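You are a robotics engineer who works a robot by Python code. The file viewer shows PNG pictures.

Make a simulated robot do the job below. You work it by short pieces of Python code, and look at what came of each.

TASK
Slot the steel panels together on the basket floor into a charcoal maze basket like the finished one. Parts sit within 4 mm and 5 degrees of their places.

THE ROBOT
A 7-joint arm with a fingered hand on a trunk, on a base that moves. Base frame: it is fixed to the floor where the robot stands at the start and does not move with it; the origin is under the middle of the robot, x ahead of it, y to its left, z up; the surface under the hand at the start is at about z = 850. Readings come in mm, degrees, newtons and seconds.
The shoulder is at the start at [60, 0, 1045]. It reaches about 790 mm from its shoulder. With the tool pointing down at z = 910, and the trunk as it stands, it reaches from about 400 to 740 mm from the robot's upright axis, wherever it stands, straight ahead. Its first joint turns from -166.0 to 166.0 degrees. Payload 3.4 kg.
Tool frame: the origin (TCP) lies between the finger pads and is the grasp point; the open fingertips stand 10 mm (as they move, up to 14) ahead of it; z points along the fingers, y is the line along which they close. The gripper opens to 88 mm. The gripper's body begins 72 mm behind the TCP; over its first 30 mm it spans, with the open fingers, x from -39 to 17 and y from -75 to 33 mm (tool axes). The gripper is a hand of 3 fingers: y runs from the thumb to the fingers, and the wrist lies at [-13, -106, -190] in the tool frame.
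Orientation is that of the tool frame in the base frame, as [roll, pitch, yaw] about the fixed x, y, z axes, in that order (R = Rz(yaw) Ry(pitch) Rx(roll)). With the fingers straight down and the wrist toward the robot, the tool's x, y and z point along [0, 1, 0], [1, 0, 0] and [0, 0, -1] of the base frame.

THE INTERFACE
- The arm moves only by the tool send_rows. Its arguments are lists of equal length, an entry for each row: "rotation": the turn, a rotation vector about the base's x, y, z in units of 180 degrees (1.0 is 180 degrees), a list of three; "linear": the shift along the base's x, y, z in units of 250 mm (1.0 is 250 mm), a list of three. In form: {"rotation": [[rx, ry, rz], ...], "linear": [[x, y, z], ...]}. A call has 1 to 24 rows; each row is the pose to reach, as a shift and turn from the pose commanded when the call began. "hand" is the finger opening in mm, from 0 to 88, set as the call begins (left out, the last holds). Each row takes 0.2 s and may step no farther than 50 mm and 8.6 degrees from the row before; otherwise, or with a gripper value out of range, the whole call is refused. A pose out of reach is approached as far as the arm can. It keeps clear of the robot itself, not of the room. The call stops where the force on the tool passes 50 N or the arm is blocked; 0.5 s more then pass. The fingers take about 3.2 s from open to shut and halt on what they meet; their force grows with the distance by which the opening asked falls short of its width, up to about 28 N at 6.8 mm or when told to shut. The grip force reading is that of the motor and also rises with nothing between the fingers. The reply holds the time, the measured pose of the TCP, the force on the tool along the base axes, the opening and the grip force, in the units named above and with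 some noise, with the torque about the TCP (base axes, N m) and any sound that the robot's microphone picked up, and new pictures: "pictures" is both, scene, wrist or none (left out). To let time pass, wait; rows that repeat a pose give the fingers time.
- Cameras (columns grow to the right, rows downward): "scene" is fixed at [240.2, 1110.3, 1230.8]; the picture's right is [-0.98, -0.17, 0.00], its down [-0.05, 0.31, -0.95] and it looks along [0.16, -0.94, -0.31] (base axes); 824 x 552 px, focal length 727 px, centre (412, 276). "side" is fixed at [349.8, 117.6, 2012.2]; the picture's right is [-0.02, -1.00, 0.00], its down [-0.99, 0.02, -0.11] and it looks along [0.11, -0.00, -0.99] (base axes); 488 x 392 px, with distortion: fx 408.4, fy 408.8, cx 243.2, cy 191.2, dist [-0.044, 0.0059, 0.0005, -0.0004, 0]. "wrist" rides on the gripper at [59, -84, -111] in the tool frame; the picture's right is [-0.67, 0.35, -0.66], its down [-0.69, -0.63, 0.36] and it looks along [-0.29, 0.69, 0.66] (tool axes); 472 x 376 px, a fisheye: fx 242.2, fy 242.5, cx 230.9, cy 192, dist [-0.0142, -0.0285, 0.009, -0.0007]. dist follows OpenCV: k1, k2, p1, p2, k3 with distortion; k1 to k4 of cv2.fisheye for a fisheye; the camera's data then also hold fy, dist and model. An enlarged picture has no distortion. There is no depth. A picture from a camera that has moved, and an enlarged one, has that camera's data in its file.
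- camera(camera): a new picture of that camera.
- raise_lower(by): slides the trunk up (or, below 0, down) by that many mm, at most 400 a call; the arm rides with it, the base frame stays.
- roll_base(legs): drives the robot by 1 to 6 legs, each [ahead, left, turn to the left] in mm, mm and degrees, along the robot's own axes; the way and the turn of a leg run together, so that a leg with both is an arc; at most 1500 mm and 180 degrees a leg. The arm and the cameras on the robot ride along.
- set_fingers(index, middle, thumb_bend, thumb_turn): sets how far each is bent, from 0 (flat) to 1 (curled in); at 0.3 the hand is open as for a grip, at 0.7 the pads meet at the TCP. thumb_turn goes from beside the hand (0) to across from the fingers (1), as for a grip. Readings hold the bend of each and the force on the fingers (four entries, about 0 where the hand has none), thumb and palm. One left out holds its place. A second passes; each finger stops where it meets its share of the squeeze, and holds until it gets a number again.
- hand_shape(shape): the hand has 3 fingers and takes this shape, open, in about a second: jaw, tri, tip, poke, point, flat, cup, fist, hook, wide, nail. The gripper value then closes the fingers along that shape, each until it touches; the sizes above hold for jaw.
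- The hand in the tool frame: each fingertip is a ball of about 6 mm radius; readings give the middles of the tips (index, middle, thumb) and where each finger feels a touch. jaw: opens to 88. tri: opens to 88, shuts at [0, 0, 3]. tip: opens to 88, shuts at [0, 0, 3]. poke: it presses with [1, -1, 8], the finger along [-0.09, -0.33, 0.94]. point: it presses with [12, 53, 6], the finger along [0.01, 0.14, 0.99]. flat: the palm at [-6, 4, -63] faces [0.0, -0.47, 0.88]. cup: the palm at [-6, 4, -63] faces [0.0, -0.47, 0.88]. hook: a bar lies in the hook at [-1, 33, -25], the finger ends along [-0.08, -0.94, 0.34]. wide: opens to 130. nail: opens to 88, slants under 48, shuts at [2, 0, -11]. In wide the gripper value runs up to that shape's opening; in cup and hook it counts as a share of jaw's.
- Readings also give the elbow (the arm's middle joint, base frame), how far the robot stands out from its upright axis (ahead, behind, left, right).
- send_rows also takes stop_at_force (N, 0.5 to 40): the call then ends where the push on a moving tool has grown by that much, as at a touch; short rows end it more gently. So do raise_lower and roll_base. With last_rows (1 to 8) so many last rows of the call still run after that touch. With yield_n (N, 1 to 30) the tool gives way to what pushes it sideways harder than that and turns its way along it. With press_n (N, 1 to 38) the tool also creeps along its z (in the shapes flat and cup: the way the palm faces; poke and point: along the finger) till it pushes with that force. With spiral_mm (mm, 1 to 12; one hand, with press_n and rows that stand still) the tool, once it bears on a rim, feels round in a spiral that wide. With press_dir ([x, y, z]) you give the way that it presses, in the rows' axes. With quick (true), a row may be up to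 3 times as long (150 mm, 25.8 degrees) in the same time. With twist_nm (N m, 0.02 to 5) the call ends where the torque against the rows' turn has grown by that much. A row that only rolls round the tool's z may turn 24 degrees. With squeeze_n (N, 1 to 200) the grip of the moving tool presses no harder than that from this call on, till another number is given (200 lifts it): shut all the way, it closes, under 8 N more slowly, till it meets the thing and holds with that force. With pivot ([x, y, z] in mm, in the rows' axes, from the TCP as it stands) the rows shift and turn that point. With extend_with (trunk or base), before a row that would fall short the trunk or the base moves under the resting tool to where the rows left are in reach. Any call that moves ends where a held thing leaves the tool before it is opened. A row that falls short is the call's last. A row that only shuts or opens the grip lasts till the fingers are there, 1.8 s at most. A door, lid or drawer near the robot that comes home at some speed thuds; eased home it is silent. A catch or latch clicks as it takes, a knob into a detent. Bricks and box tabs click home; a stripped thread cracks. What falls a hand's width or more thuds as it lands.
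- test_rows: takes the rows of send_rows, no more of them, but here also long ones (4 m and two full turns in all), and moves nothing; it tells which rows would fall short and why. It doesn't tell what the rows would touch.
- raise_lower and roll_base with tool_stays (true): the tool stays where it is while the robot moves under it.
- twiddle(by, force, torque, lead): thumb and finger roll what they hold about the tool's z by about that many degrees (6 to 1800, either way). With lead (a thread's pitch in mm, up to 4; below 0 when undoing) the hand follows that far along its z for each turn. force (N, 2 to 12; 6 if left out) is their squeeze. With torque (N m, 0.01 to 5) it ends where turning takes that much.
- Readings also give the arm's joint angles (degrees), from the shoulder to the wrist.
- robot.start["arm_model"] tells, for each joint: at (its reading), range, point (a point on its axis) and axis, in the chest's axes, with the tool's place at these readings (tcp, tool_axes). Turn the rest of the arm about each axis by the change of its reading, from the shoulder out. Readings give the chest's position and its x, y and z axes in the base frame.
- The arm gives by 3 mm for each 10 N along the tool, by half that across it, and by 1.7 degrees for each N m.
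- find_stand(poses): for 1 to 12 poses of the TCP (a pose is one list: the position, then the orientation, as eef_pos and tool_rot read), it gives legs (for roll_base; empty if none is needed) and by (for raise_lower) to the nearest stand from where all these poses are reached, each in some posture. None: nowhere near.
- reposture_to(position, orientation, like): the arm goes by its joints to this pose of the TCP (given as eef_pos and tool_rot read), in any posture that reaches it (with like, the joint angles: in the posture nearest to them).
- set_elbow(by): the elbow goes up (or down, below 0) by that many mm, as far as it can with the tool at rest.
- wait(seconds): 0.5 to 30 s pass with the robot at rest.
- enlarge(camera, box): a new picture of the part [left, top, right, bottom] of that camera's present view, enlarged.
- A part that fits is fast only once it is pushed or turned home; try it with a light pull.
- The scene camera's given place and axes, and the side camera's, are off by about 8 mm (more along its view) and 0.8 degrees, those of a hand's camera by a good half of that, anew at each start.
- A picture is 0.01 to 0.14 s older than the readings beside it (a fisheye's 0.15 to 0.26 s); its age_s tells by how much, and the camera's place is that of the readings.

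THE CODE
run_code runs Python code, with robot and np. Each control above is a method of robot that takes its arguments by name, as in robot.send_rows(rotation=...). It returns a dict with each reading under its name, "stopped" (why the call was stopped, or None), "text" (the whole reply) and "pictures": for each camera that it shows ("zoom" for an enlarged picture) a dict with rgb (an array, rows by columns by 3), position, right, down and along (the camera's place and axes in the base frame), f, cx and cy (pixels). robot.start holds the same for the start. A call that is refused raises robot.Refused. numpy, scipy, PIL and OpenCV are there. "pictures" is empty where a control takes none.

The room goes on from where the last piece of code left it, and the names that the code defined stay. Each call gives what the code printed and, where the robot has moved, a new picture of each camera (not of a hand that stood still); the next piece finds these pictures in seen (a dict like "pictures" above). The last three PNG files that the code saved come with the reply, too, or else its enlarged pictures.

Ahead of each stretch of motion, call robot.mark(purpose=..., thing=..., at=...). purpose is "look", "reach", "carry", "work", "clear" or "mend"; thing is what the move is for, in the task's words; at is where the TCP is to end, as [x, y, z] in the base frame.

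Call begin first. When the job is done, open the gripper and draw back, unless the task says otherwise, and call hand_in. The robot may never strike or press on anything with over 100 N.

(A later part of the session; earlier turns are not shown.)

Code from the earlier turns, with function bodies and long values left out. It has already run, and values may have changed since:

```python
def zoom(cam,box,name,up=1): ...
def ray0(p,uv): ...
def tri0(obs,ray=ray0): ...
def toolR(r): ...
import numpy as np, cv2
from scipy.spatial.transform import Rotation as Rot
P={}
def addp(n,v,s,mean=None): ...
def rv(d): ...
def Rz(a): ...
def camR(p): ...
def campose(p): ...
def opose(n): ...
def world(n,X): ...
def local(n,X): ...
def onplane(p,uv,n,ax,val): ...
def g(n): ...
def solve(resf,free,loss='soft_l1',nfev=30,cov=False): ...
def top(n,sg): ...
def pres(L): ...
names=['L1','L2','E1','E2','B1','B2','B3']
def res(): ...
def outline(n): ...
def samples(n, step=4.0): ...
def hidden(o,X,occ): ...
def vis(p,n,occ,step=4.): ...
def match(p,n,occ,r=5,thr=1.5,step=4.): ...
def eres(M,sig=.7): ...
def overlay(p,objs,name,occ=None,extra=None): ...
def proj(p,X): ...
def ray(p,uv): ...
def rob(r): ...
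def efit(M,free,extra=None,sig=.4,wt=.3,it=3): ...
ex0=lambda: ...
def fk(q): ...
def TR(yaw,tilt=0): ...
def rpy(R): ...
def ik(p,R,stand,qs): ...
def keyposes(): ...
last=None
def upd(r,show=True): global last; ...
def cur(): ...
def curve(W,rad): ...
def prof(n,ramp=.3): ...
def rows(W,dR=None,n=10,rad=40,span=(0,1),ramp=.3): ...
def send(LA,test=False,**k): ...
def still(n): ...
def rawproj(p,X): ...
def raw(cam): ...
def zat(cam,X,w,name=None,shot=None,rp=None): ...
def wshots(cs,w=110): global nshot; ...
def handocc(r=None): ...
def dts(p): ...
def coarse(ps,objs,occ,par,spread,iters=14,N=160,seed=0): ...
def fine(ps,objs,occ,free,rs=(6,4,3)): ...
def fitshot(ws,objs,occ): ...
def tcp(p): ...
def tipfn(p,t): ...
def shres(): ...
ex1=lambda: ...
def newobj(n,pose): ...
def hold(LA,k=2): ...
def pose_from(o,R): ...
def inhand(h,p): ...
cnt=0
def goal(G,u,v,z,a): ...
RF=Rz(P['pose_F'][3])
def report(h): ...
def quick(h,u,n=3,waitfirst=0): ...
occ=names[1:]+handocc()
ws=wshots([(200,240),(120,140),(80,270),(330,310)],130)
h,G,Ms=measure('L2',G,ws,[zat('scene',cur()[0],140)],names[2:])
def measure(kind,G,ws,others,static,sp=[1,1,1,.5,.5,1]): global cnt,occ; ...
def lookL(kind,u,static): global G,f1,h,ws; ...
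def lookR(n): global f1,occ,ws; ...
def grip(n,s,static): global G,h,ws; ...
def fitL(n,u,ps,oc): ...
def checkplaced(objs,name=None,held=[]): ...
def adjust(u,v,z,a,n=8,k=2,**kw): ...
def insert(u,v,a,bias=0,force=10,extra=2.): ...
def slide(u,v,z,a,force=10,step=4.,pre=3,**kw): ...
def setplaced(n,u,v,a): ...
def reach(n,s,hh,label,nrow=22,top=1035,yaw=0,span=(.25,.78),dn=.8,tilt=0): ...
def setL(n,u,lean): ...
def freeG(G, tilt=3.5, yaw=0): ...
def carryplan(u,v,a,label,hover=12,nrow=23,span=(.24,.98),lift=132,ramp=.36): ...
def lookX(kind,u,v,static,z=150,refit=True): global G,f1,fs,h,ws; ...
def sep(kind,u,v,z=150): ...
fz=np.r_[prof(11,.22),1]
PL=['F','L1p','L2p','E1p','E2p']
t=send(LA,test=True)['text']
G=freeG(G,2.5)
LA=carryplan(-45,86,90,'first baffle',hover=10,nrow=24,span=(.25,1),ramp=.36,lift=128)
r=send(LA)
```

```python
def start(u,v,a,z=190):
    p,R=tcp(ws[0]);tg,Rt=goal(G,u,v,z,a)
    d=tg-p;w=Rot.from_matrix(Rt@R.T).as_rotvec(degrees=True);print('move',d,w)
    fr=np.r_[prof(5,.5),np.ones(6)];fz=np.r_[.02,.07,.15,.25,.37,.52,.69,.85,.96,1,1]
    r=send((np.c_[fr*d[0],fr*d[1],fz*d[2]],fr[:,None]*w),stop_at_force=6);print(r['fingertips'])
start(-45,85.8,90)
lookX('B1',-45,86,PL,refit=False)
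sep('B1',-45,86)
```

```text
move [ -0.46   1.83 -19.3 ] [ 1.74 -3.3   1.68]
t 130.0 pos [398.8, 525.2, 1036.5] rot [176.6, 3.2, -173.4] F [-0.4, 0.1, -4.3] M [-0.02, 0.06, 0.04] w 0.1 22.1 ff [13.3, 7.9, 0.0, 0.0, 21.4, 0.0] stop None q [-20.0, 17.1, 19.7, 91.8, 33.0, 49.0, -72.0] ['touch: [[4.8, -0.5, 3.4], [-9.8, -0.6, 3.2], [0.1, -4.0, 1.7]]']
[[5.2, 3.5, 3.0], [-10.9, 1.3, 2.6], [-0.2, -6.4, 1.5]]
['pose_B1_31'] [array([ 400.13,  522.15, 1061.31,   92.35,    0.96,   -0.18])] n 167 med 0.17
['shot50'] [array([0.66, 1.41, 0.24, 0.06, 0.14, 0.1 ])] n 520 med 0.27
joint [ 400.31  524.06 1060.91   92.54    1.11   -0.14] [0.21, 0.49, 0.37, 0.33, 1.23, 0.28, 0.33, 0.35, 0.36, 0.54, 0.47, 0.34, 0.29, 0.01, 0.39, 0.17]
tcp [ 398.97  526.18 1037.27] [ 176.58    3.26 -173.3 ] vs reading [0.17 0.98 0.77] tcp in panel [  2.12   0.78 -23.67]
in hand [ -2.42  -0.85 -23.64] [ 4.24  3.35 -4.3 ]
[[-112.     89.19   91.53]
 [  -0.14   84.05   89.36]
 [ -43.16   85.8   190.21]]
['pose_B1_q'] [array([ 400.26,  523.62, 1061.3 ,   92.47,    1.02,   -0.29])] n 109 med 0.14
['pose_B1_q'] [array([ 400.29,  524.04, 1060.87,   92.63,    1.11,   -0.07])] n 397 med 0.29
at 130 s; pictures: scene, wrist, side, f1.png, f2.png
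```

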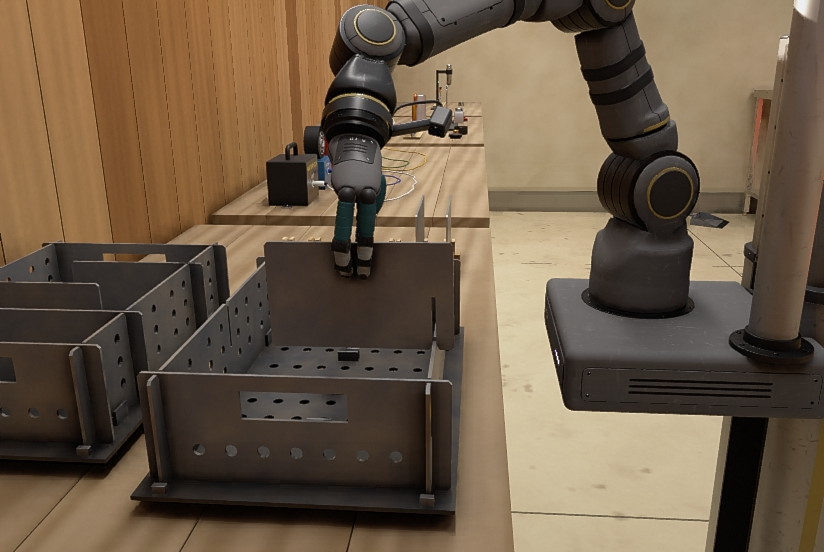

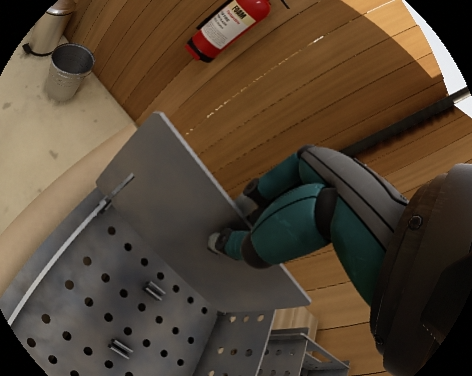

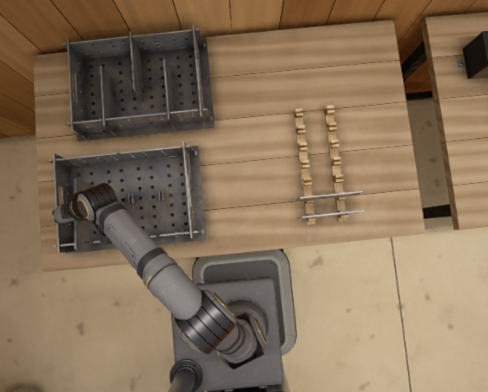

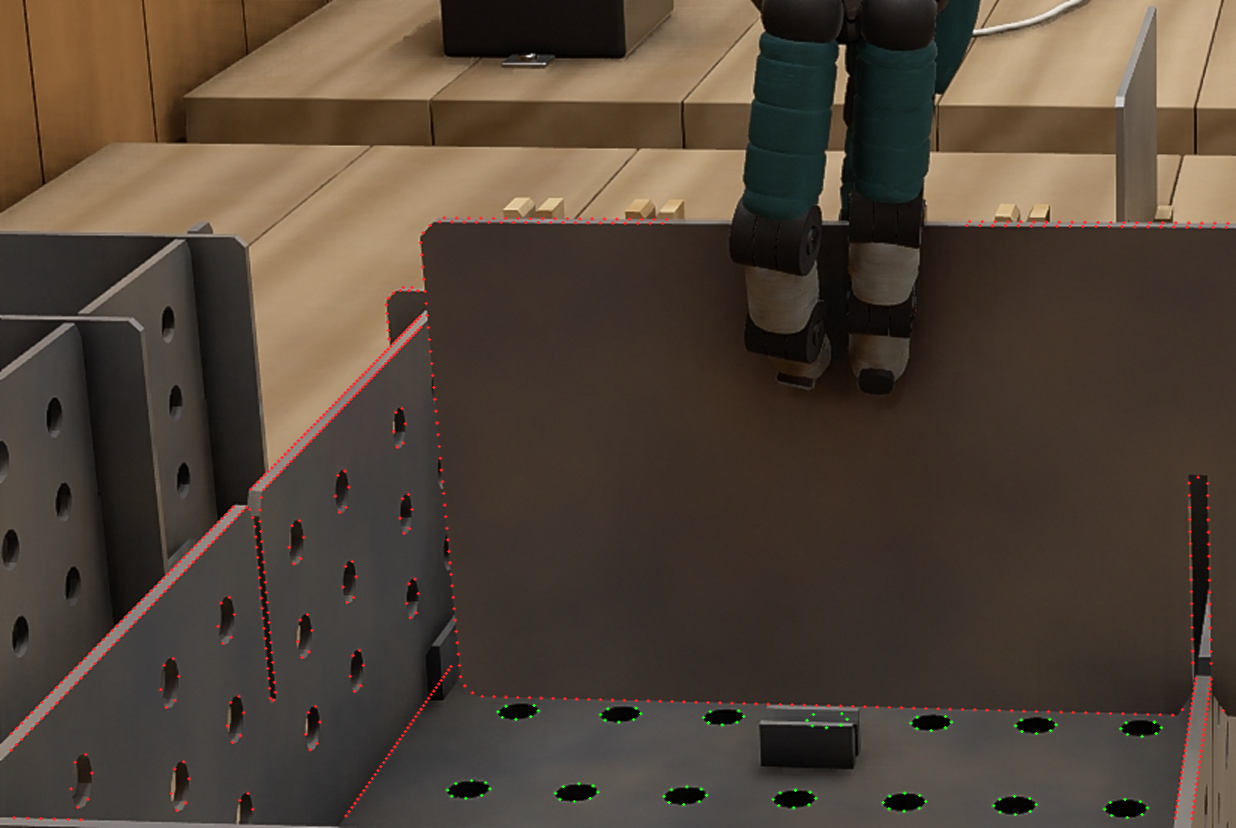

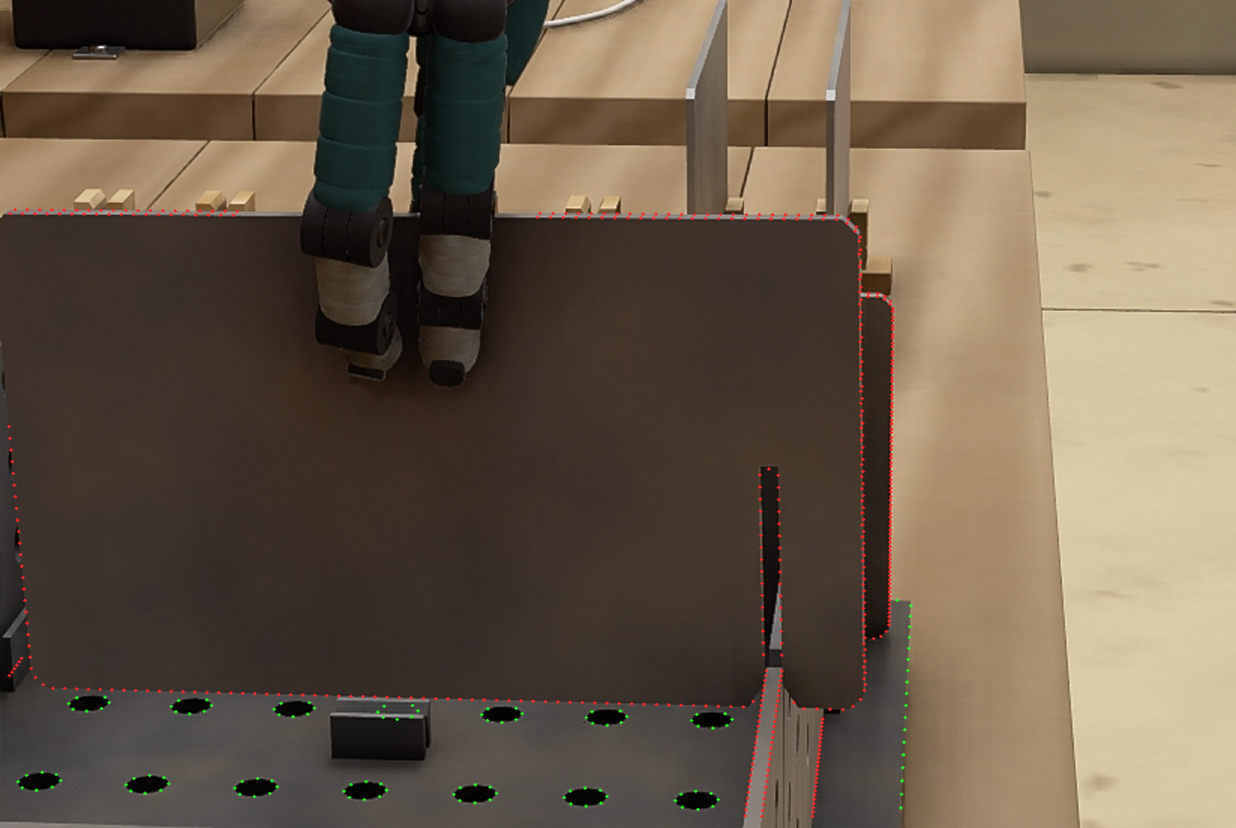

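```python
robot.mark(purpose='work',thing='first baffle',at=goal(G,-45,86,100,90)[0].tolist())
def slide(u,v,z,a,force=7,step=4.,pre=2,k=1,**kw):
    p,R=tcp(ws[0]);tg,Rt=goal(G,u,v,z,a)
    d=tg-p;w=Rot.from_matrix(Rt@R.T).as_rotvec(degrees=True);print('move',d,w)
    D=-d[2];n=min(24-pre-k,int(np.ceil(D/step))+2)
    dz=np.r_[np.zeros(pre),prof(n,min(.45,2.5/n))*D];fr=np.r_[prof(pre+2,.5),np.ones(n-2)]
    r=send(hold((np.c_[fr*d[0],fr*d[1],-dz],fr[:,None]*w),k),stop_at_force=force,**kw);print(r['fingertips'])
slide(-45.1,85.8,157,90)
lookX('B1',-45,86,PL,z=110,refit=False)
sep('B1',-45,86,110)
```

```text
move [ -1.57  -0.25 -33.24] [-0.07 -1.12  2.63]
t 133.4 pos [395.7, 524.5, 1004.4] rot [176.7, 4.7, -170.7] F [-0.8, -1.8, -3.6] M [0.0, 0.02, -0.01] w 0.1 21.8 ff [13.5, 7.5, 0.0, 0.0, 20.9, 0.0] stop None q [-19.0, 19.0, 21.1, 95.8, 34.9, 44.8, -78.9] ['touch: [[5.2, -0.9, 3.8], [-11.3, -0.4, 3.4], [-1.0, -3.4, 2.1]]']
[[5.0, 2.2, 3.0], [-11.9, 3.5, 4.4], [-1.5, -7.2, 1.9]]
['pose_B1_32'] [array([ 395.75,  523.26, 1027.98,  106.52,    0.35,    2.92])] n 165 med 0.13
['shot52'] [array([ 1.13,  2.41, -0.07,  0.06,  0.05,  0.09])] n 479 med 0.28
joint [ 396.43  525.89 1027.83  106.46    0.07    2.88] [0.34, 0.6, 0.62, 0.15, 0.65, 0.76, 0.76, 1.61, 0.77, 0.39, 0.77, 0.11, 0.35, 1.46, 0.35, 0.43, 0.24, 0.41, 0.4, 0.19]
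tcp [ 396.19  526.6  1004.24] [ 176.67    4.62 -170.59] vs reading [ 0.49  2.1  -0.16] tcp in panel [  1.93  -0.   -23.53]
in hand [ -2.02   0.63 -23.51] [4.71 5.92 7.04]
[[-111.69   69.88   57.34]
 [  -1.86   91.81   57.2 ]
 [ -46.86   87.97  157.13]]
['pose_B1_q'] [array([ 396.66,  525.7 , 1027.99,  106.63,    0.39,    2.8 ])] n 111 med 0.2
['pose_B1_q'] [array([ 397.49,  526.26, 1027.91,  104.35,    0.59,    3.07])] n 312 med 0.33
at 133 s; pictures: scene, wrist, side, f1.png, f2.png
```

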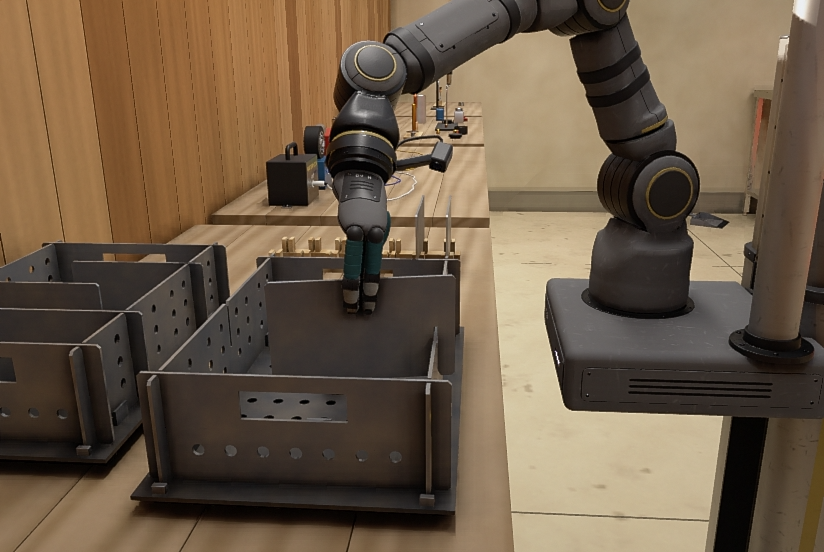

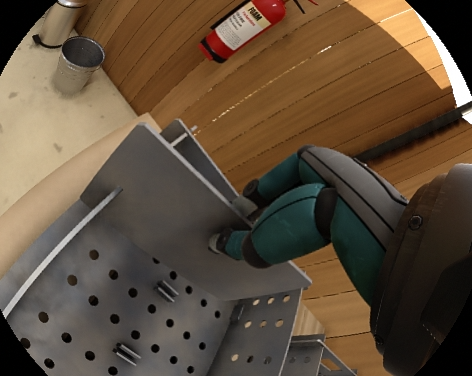

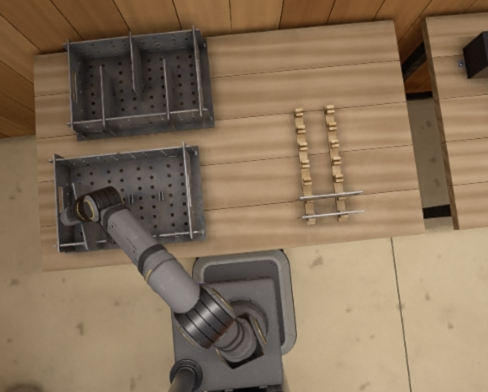

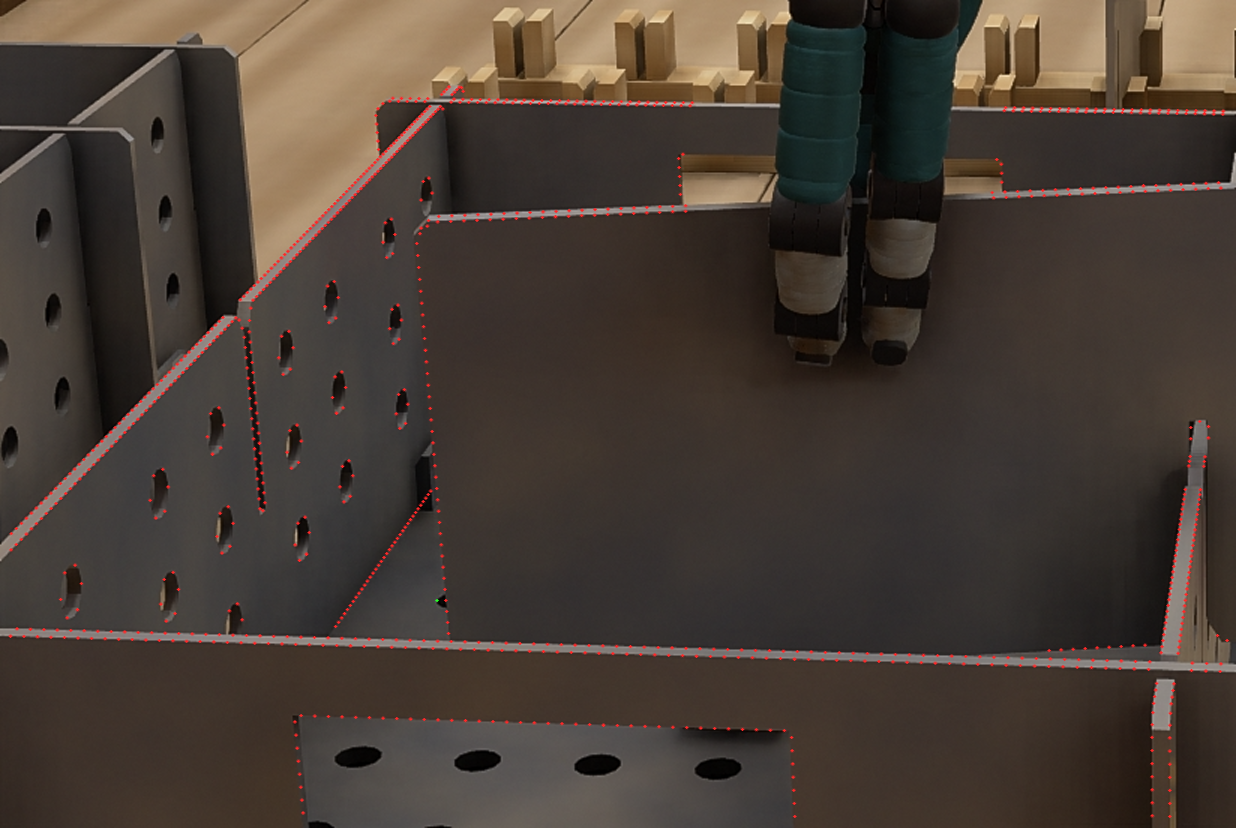

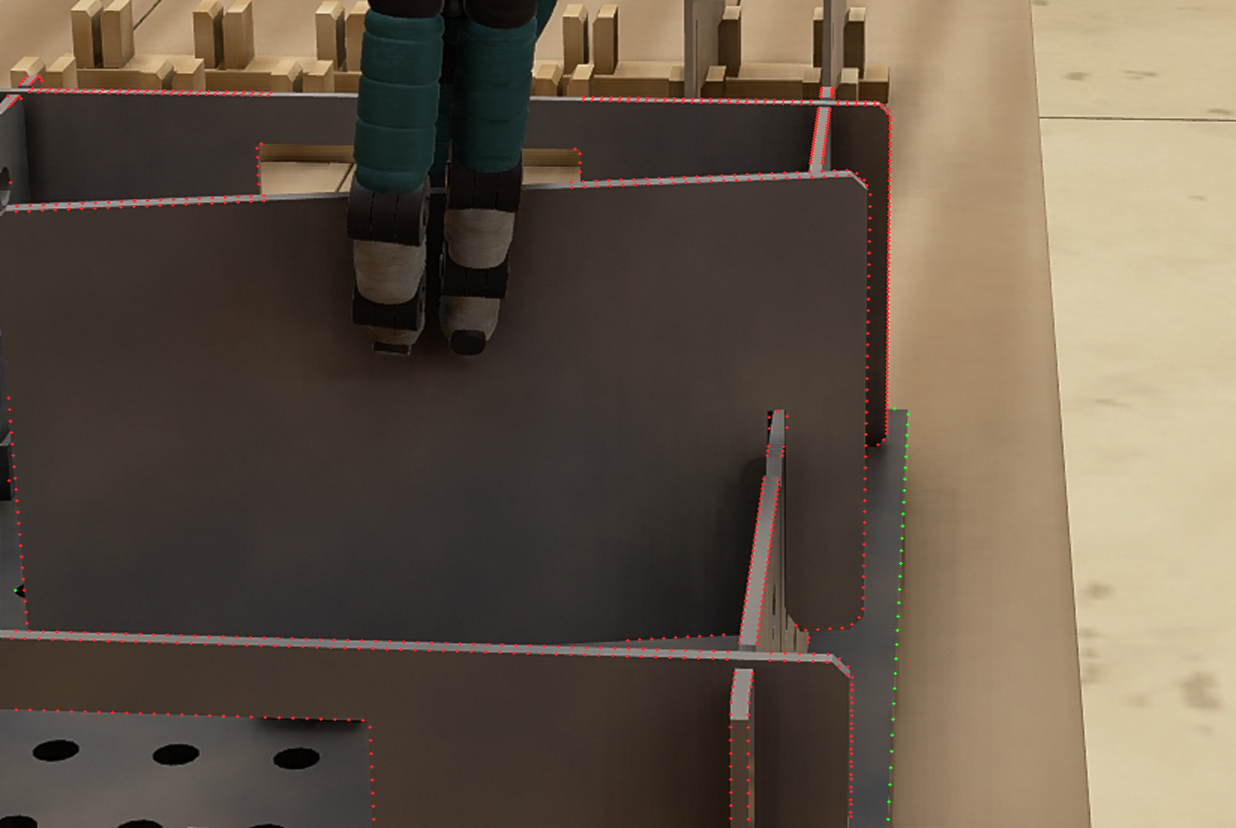

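```python
fr=np.r_[prof(7,.5),1]
r=send((fr[:,None]*(RF@[2.4,-.4,0]),fr[:,None]*(RF@np.array([1.2,0,-7.5]))),stop_at_force=8);print(r['fingertips'])
lookX('B1',-45,86,PL,z=110,refit=False)
sep('B1',-45,86,110)
print(local('F',world('B1_q',[[0,67,-100],[0,67,-57],[0,-45,-100]])))
```

```text
t 135.1 pos [399.2, 523.8, 1003.5] rot [175.6, 4.2, -178.4] F [-0.4, -0.7, -4.3] M [0.0, 0.01, 0.0] w 0.1 22.1 ff [13.9, 7.9, 0.0, 0.0, 21.9, 0.0] stop None q [-19.5, 16.5, 20.5, 99.4, 36.3, 38.9, -73.8] ['touch: [[4.3, -0.3, 2.7], [-7.5, -0.9, 2.8], [0.4, -3.4, 2.9]]']
[[4.9, 2.8, 3.0], [-8.1, 3.1, 2.6], [0.6, -6.6, 2.4]]
['pose_B1_33'] [array([ 398.67,  535.59, 1026.35,   95.  ,    0.31,    5.76])] n 61 med 0.2
['shot54'] [array([-0.16,  1.01, -1.86,  0.04, -0.32,  0.78])] n 450 med 0.44
joint [ 397.54  537.21 1025.16   95.42   -0.11    5.76] [1.13, 0.26, 0.34, 0.9, 2.27, 0.91, 1.38, 2.66, 0.97, 1.22, 0.49, 0.37, 0.56, 0.27, 0.39]
tcp [ 398.98  526.7  1003.54] [ 175.49    4.74 -177.7 ] vs reading [-0.22  2.9   0.04] tcp in panel [ -8.37  -0.4  -22.58]
in hand [ -0.77  12.22 -20.74] [ 4.6  10.13  3.18]
[[-111.5    88.79   54.83]
 [   0.5    89.29   55.05]
 [ -44.73   99.14  154.46]]
['pose_B1_q'] [array([ 398.69,  525.05, 1027.27,   89.29,    0.22,    1.4 ])] n 106 med 0.1
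['pose_B1_q'] [array([ 396.8 ,  538.71, 1032.24,   94.79,   -1.11,    3.46])] n 199 med 0.24
[[-110.42   95.03   60.44]
 [-111.23   97.65  103.35]
 [   1.56   94.36   62.6 ]]
at 135 s; pictures: scene, wrist, side, f1.png, f2.png
```

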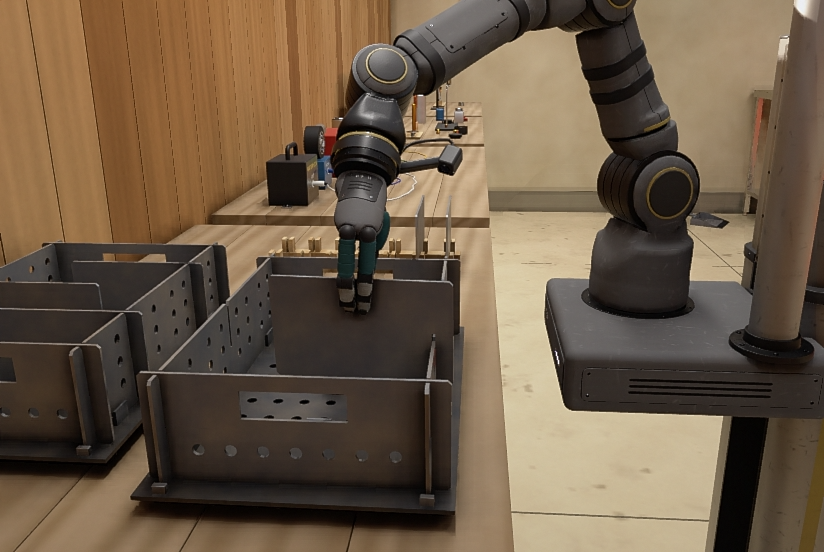

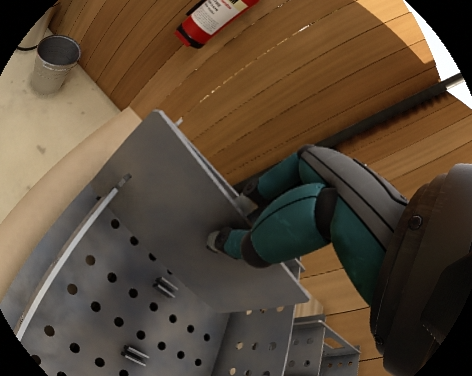

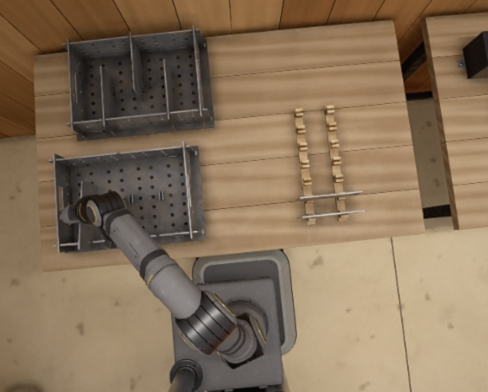

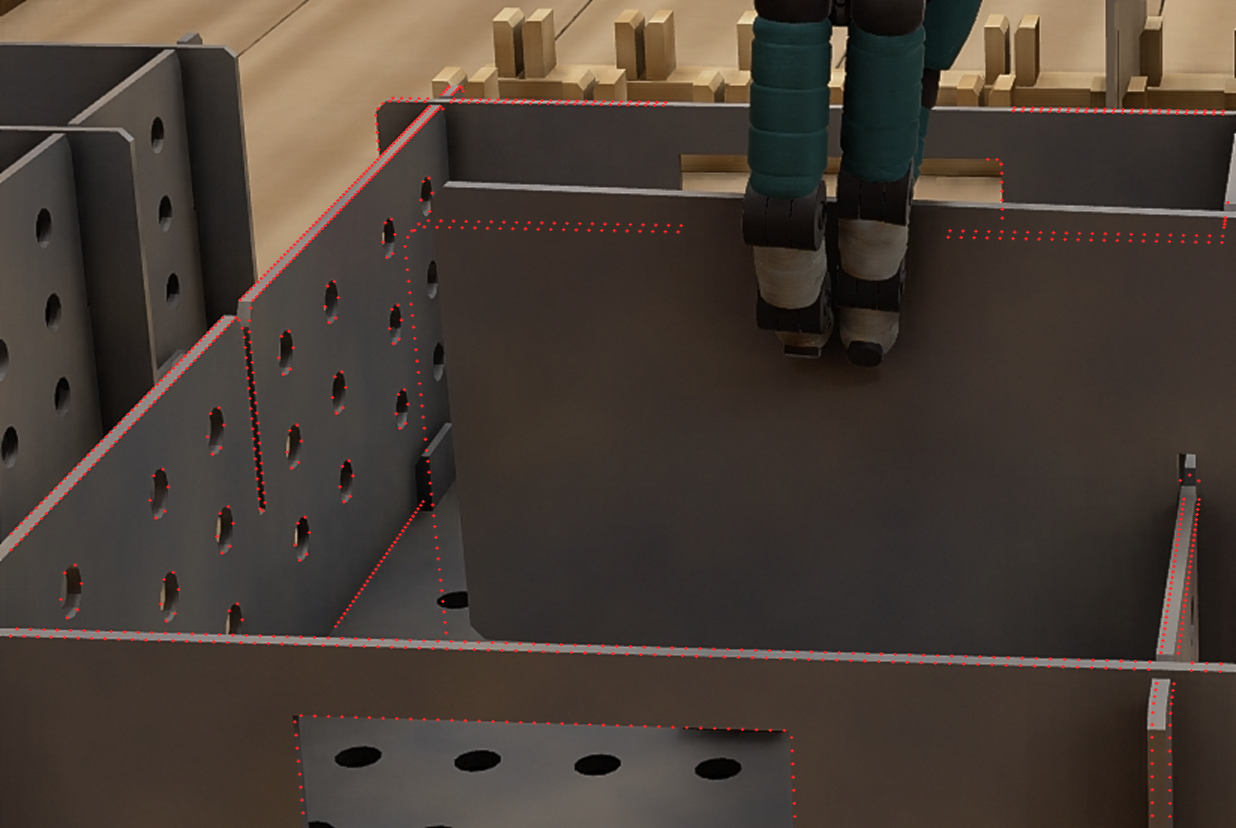

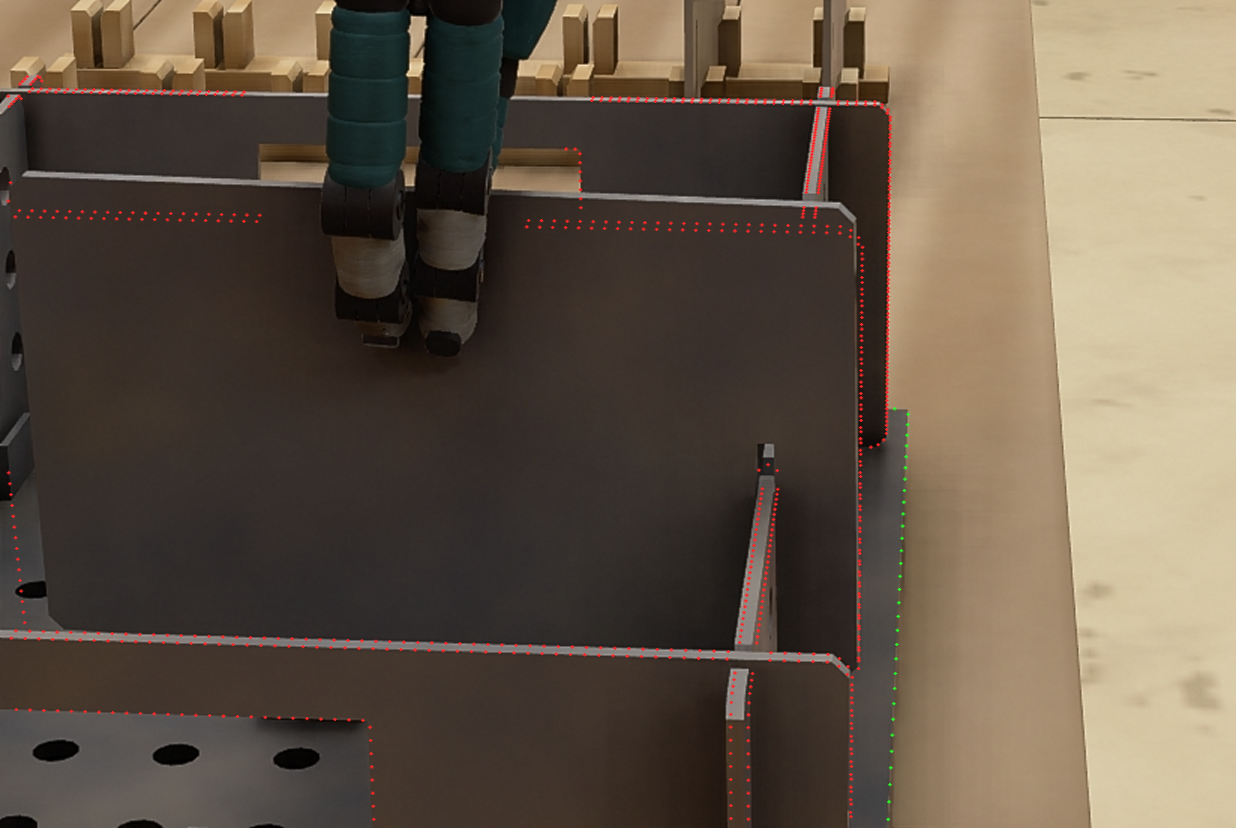

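```python
def multi(ps,h,occ,sp,yaws=(-7,0,7)):
    x0=P['pose_'+h].copy();best=None
    for i,y in enumerate(yaws):
        P['pose_'+h]=x0+[0,0,0,y,0,0];v=coarse(ps,[h],occ,'pose_'+h,sp,seed=i)
        if best is None or v<best[0]: best=(v,P['pose_'+h].copy())
    P['pose_'+h]=best[1];return best[0]
def lookB(kind,u,v,z=150):
    global ws,h,G,fs,cnt,occ
    fs=[zat('scene',world('F',[u,v,z])[0],260)]+[zat('side',world('F',[u,v,z])[0],100)]
    ws=wshots([(200,240),(130,140),(60,230),(130,310),(290,310)],130)
    cnt+=1;o,R=tcp(ws[0]);w=Rot.from_matrix(TR(0)@G[1]).as_rotvec(degrees=True)
    h=newobj(kind+'_%d'%cnt,pose_from(o+R@G[0],R@TR(0).T@rv([w[0],w[1],0])))
    occ=PL[1:]+[h]+handocc()
    multi(ws,h,occ,[1.5,1.5,1,2.5,1.2,2]);fine(ws,[h],occ,['pose_'+h]);G=inhand(h,ws[0])
    fitshot(ws,PL,occ)
    o,R=tcp(ws[0]);newobj(h,pose_from(o+R@G[0],R@G[1]))
    K=[[0,67,-100],[0,67,-55],[0,-45,-100],[0,0,0]]
    print('tcp',local('F',o)[0],np.array(rpy(R)),'vs reading',o-cur()[0],'in panel',local(h,o)[0],'in hand',Rot.from_matrix(TR(0)@G[1]).as_rotvec(degrees=True))
    print('wrist',P['pose_'+h],local('F',world(h,K)).round(1).tolist())
    k=newobj(kind+'_q',P['pose_'+h]);oc=PL[1:]+handocc()
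    coarse(fs,[k],oc,'pose_'+k,[.5,.5,.5,1.5,.5,.5]);fine(fs,[k],oc,['pose_'+k])
    print('fixed',local('F',world(k,K)).round(1).tolist())
    overlay(fs[0],[k]+PL,'f1.png',oc+[k]);overlay(ws[1],[h]+PL,'f2.png',occ)
G=(np.array([-2.,0,-23.5]),TR(0).T@rv([4.6,5,0]))
lookB('B1',-45,86,110)
```

```text
['pose_B1_34'] [array([ 399.7 ,  522.94, 1028.72,   88.54,    0.54,    1.4 ])] n 187 med 0.1
['shot56'] [array([-0.13,  0.93, -1.82,  0.05, -0.31,  0.79])] n 562 med 0.42
tcp [-44.31  88.38 132.89] [ 175.44    4.73 -177.66] vs reading [-0.27  2.74  0.1 ] in panel [  2.25  -0.38 -23.71] in hand [ 4.89  6.02 -3.15]
wrist [ 398.63  524.85 1027.35   89.33    0.24    1.34] [[-112.1, 91.2, 56.9], [-111.8, 92.3, 101.9], [-0.6, 79.8, 56.5], [-44.8, 86.7, 156.6]]
['pose_B1_q'] [array([ 399.76,  524.96, 1027.7 ,   89.38,    0.69,    1.45])] n 222 med 0.33
fixed [[-111.7, 91.1, 57.8], [-111.1, 92.2, 102.8], [-0.3, 79.8, 56.5], [-43.6, 86.7, 157.0]]
at 135 s; pictures: f1.png, f2.png
```

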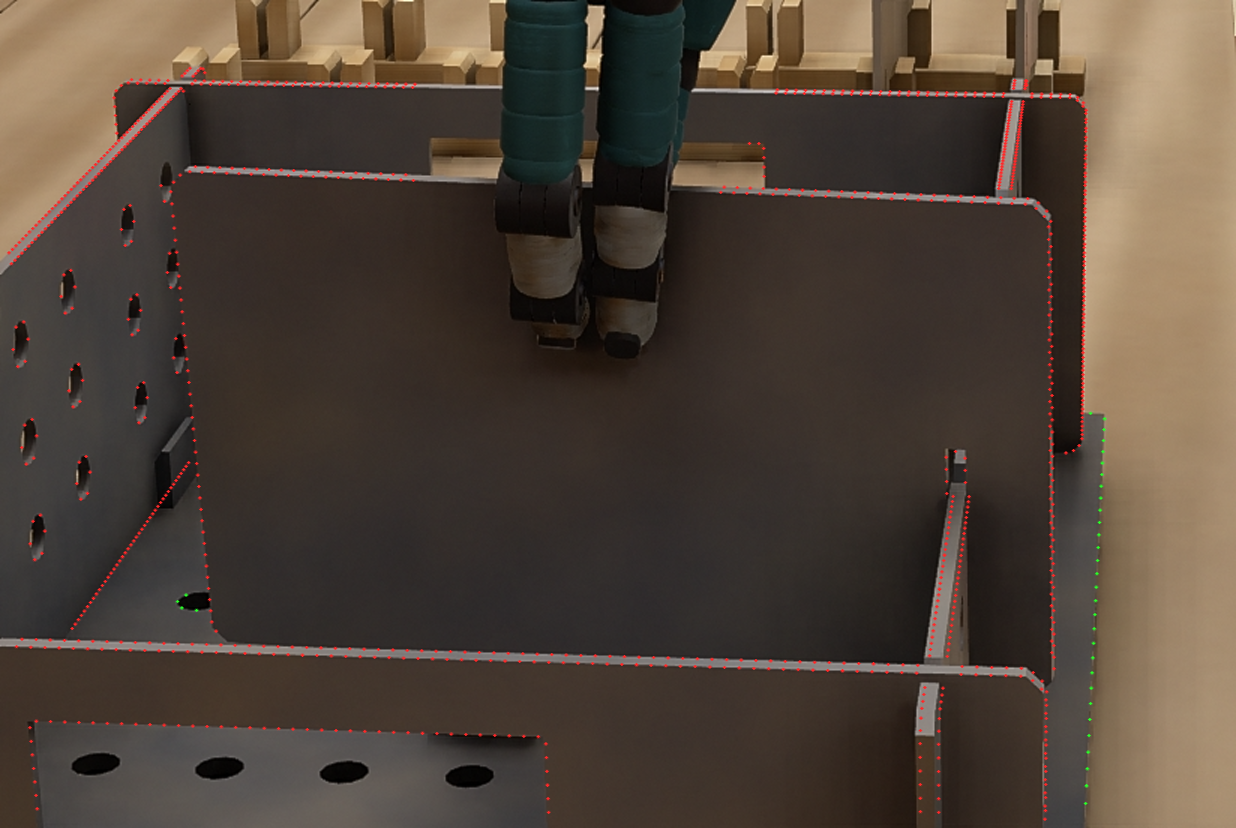

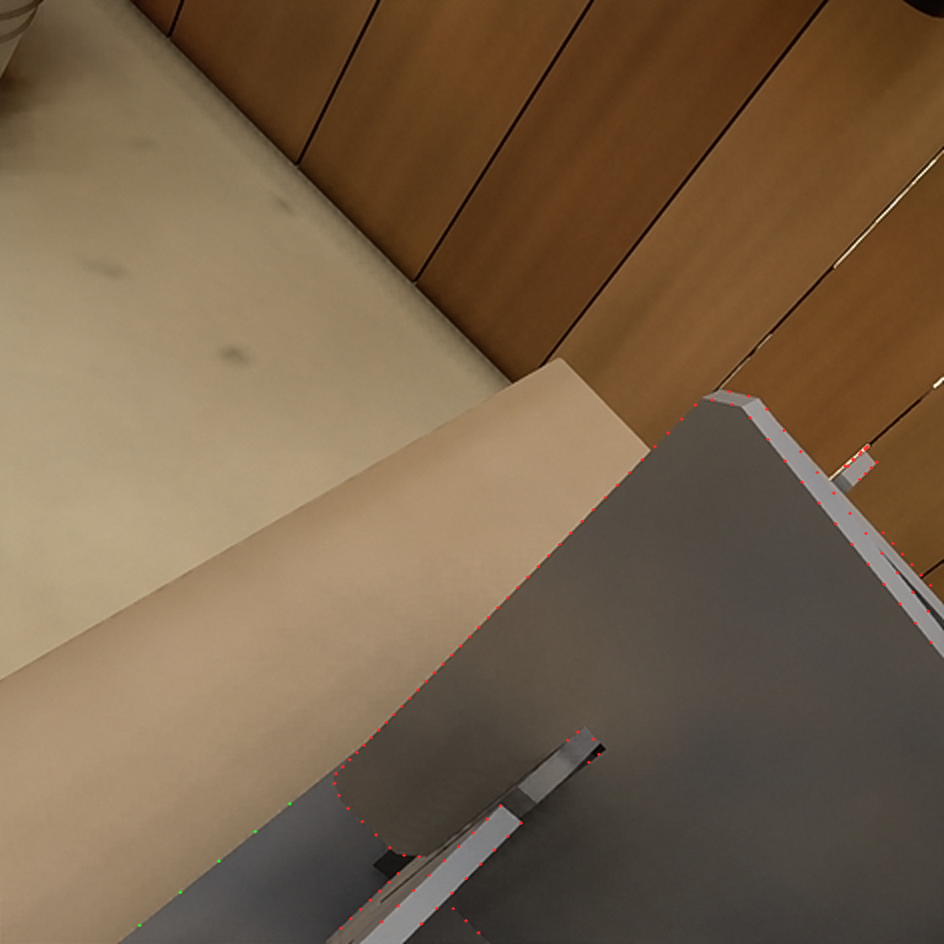

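```python
p,R=tcp(ws[0]);tg,Rt=goal(G,-44.8,85.8,141,90)
d=tg-p;w=Rot.from_matrix(Rt@R.T).as_rotvec(degrees=True);w[2]=4.8;print(d,w)
fr=np.r_[prof(4,.5),np.ones(5)];fz=np.array([.02,.08,.18,.32,.52,.74,.92,1,1])
r=send((np.c_[fr*d[0],fr*d[1],fz*d[2]],fr[:,None]*w),stop_at_force=5);print(r['fingertips'])
lookB('B1',-45,86,110)
```

```text
[ -0.09  -0.34 -15.6 ] [ 1.35 -0.18  4.8 ]
t 137.3 pos [399.8, 524.5, 989.1] rot [174.0, 4.6, -173.7] F [-0.5, -0.1, -3.5] M [0.01, 0.02, 0.03] w 0.1 21.8 ff [14.0, 7.7, 0.0, 0.1, 22.0, 0.0] stop None q [-16.4, 19.0, 22.7, 100.1, 40.7, 39.6, -83.7] ['touch: [[5.6, -0.4, 3.2], [-7.8, -1.2, 3.2], [1.1, -3.2, 3.1]]']
[[4.9, 2.8, 3.0], [-8.1, 3.1, 2.6], [0.6, -6.6, 2.4]]
['pose_B1_35'] [array([ 399.66,  521.13, 1011.9 ,   94.84,    0.38,    0.3 ])] n 186 med 0.13
['shot57'] [array([-0.3 ,  2.92,  1.24, -0.07, -0.01,  0.04])] n 522 med 0.25
tcp [-43.95  87.86 118.59] [ 174.      4.76 -173.62] vs reading [-0.46  1.55  0.19] in panel [  2.2   -0.38 -23.71] in hand [ 5.06  6.42 -1.75]
wrist [ 399.29  524.   1013.02   94.88    0.37    0.37] [[-111.8, 85.5, 42.8], [-111.5, 85.8, 87.8], [0.2, 84.9, 42.0], [-44.2, 85.8, 142.3]]
['pose_B1_q'] [array([ 399.5 ,  523.3 , 1012.31,   94.44,    0.45,    0.14])] n 230 med 0.31
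fixed [[-111.8, 85.7, 42.1], [-111.5, 85.8, 87.1], [0.2, 84.3, 41.3], [-44.0, 85.1, 141.6]]
at 137 s; pictures: scene, wrist, side, f1.png, f2.png
```

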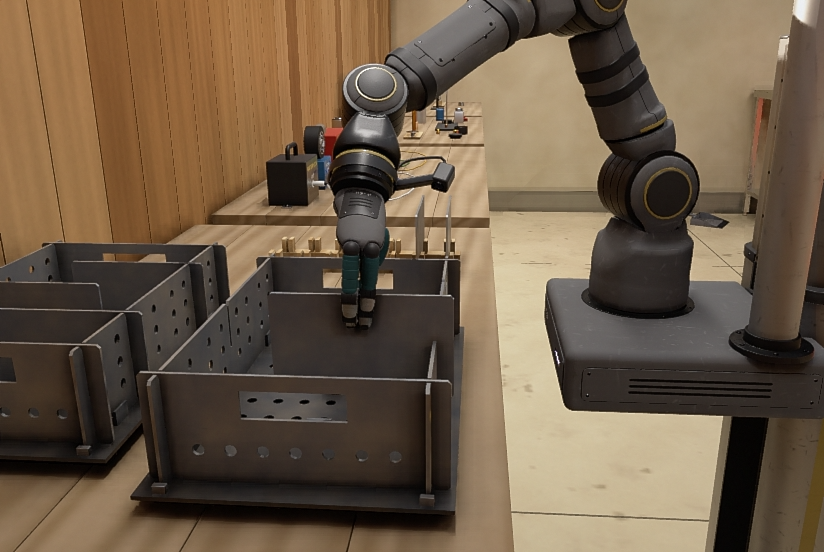

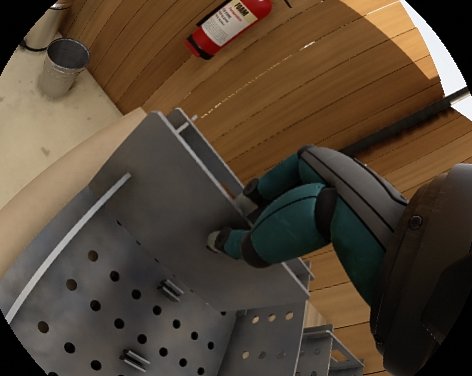

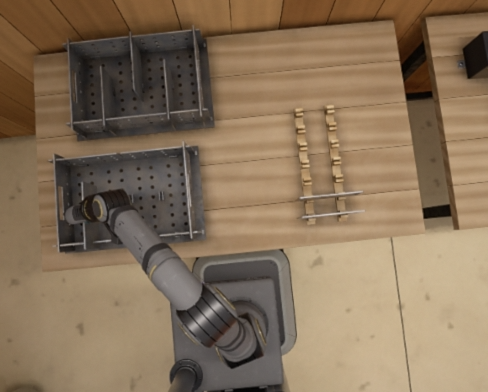

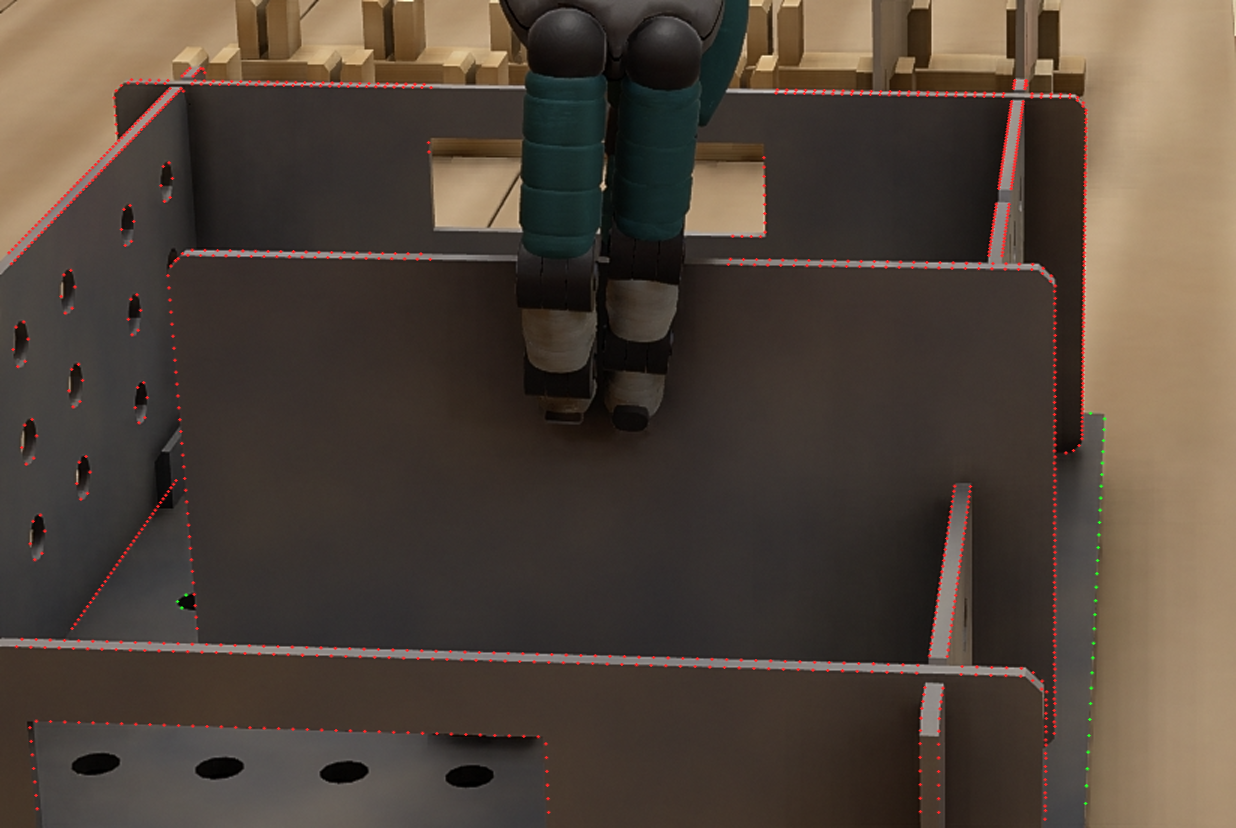

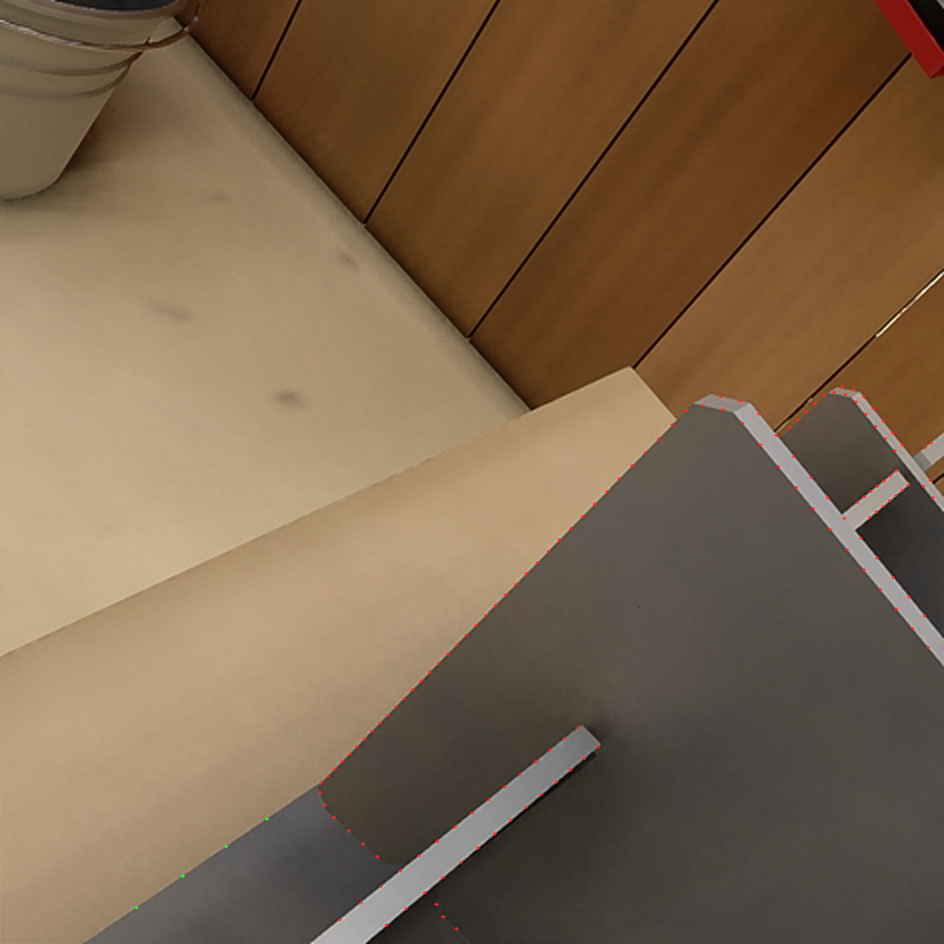

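```python
fz=np.r_[prof(12,.22),1];fr=np.r_[prof(4,.5),np.ones(9)];d=RF@[-.6,.95,0]
r=send((np.c_[fr*d[0],fr*d[1],-44*fz],np.zeros((13,3))),stop_at_force=8);print(r['fingertips'])
lookB('B1',-45,86,80)
```

```text
t 140.0 pos [398.9, 524.6, 947.1] rot [174.0, 4.6, -173.8] F [-1.3, -1.7, 1.5] M [-0.03, 0.02, -0.01] w 0.1 21.8 ff [14.2, 7.8, 0.1, 0.0, 23.3, 0.0] stop None q [-17.7, 23.3, 21.5, 102.9, 45.6, 34.3, -91.2] ['touch: [[4.5, -0.6, 2.9], [-7.7, 0.0, 2.4], [0.8, -3.3, 3.2]]']
[[5.6, 1.8, 3.0], [-8.1, 3.1, 2.6], [0.6, -6.6, 2.4]]
['pose_B1_36'] [array([398.27, 522.54, 970.34,  96.13,   0.25,   0.97])] n 165 med 0.14
['shot58'] [array([ 0.72,  2.85,  1.03, -0.12,  0.01,  0.1 ])] n 435 med 0.23
tcp [-44.31  89.12  76.48] [ 173.99    4.75 -173.64] vs reading [-0.04  2.68  0.08] in panel [  2.38  -0.4  -23.91] in hand [ 5.02  7.1  -0.35]
wrist [398.79 525.34 971.14  96.23   0.28   1.09] [[-112.0, 84.0, 0.8], [-111.8, 84.9, 45.8], [-0.0, 86.1, 0.2], [-44.6, 87.2, 100.4]]
['pose_B1_q'] [array([398.61, 525.29, 970.69,  96.12,   0.  ,   1.  ])] n 239 med 0.26
fixed [[-111.7, 84.3, 0.0], [-111.7, 85.1, 45.0], [0.3, 86.1, -0.0], [-44.7, 87.2, 100.0]]
at 140 s; pictures: scene, wrist, side, f1.png, f2.png
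```

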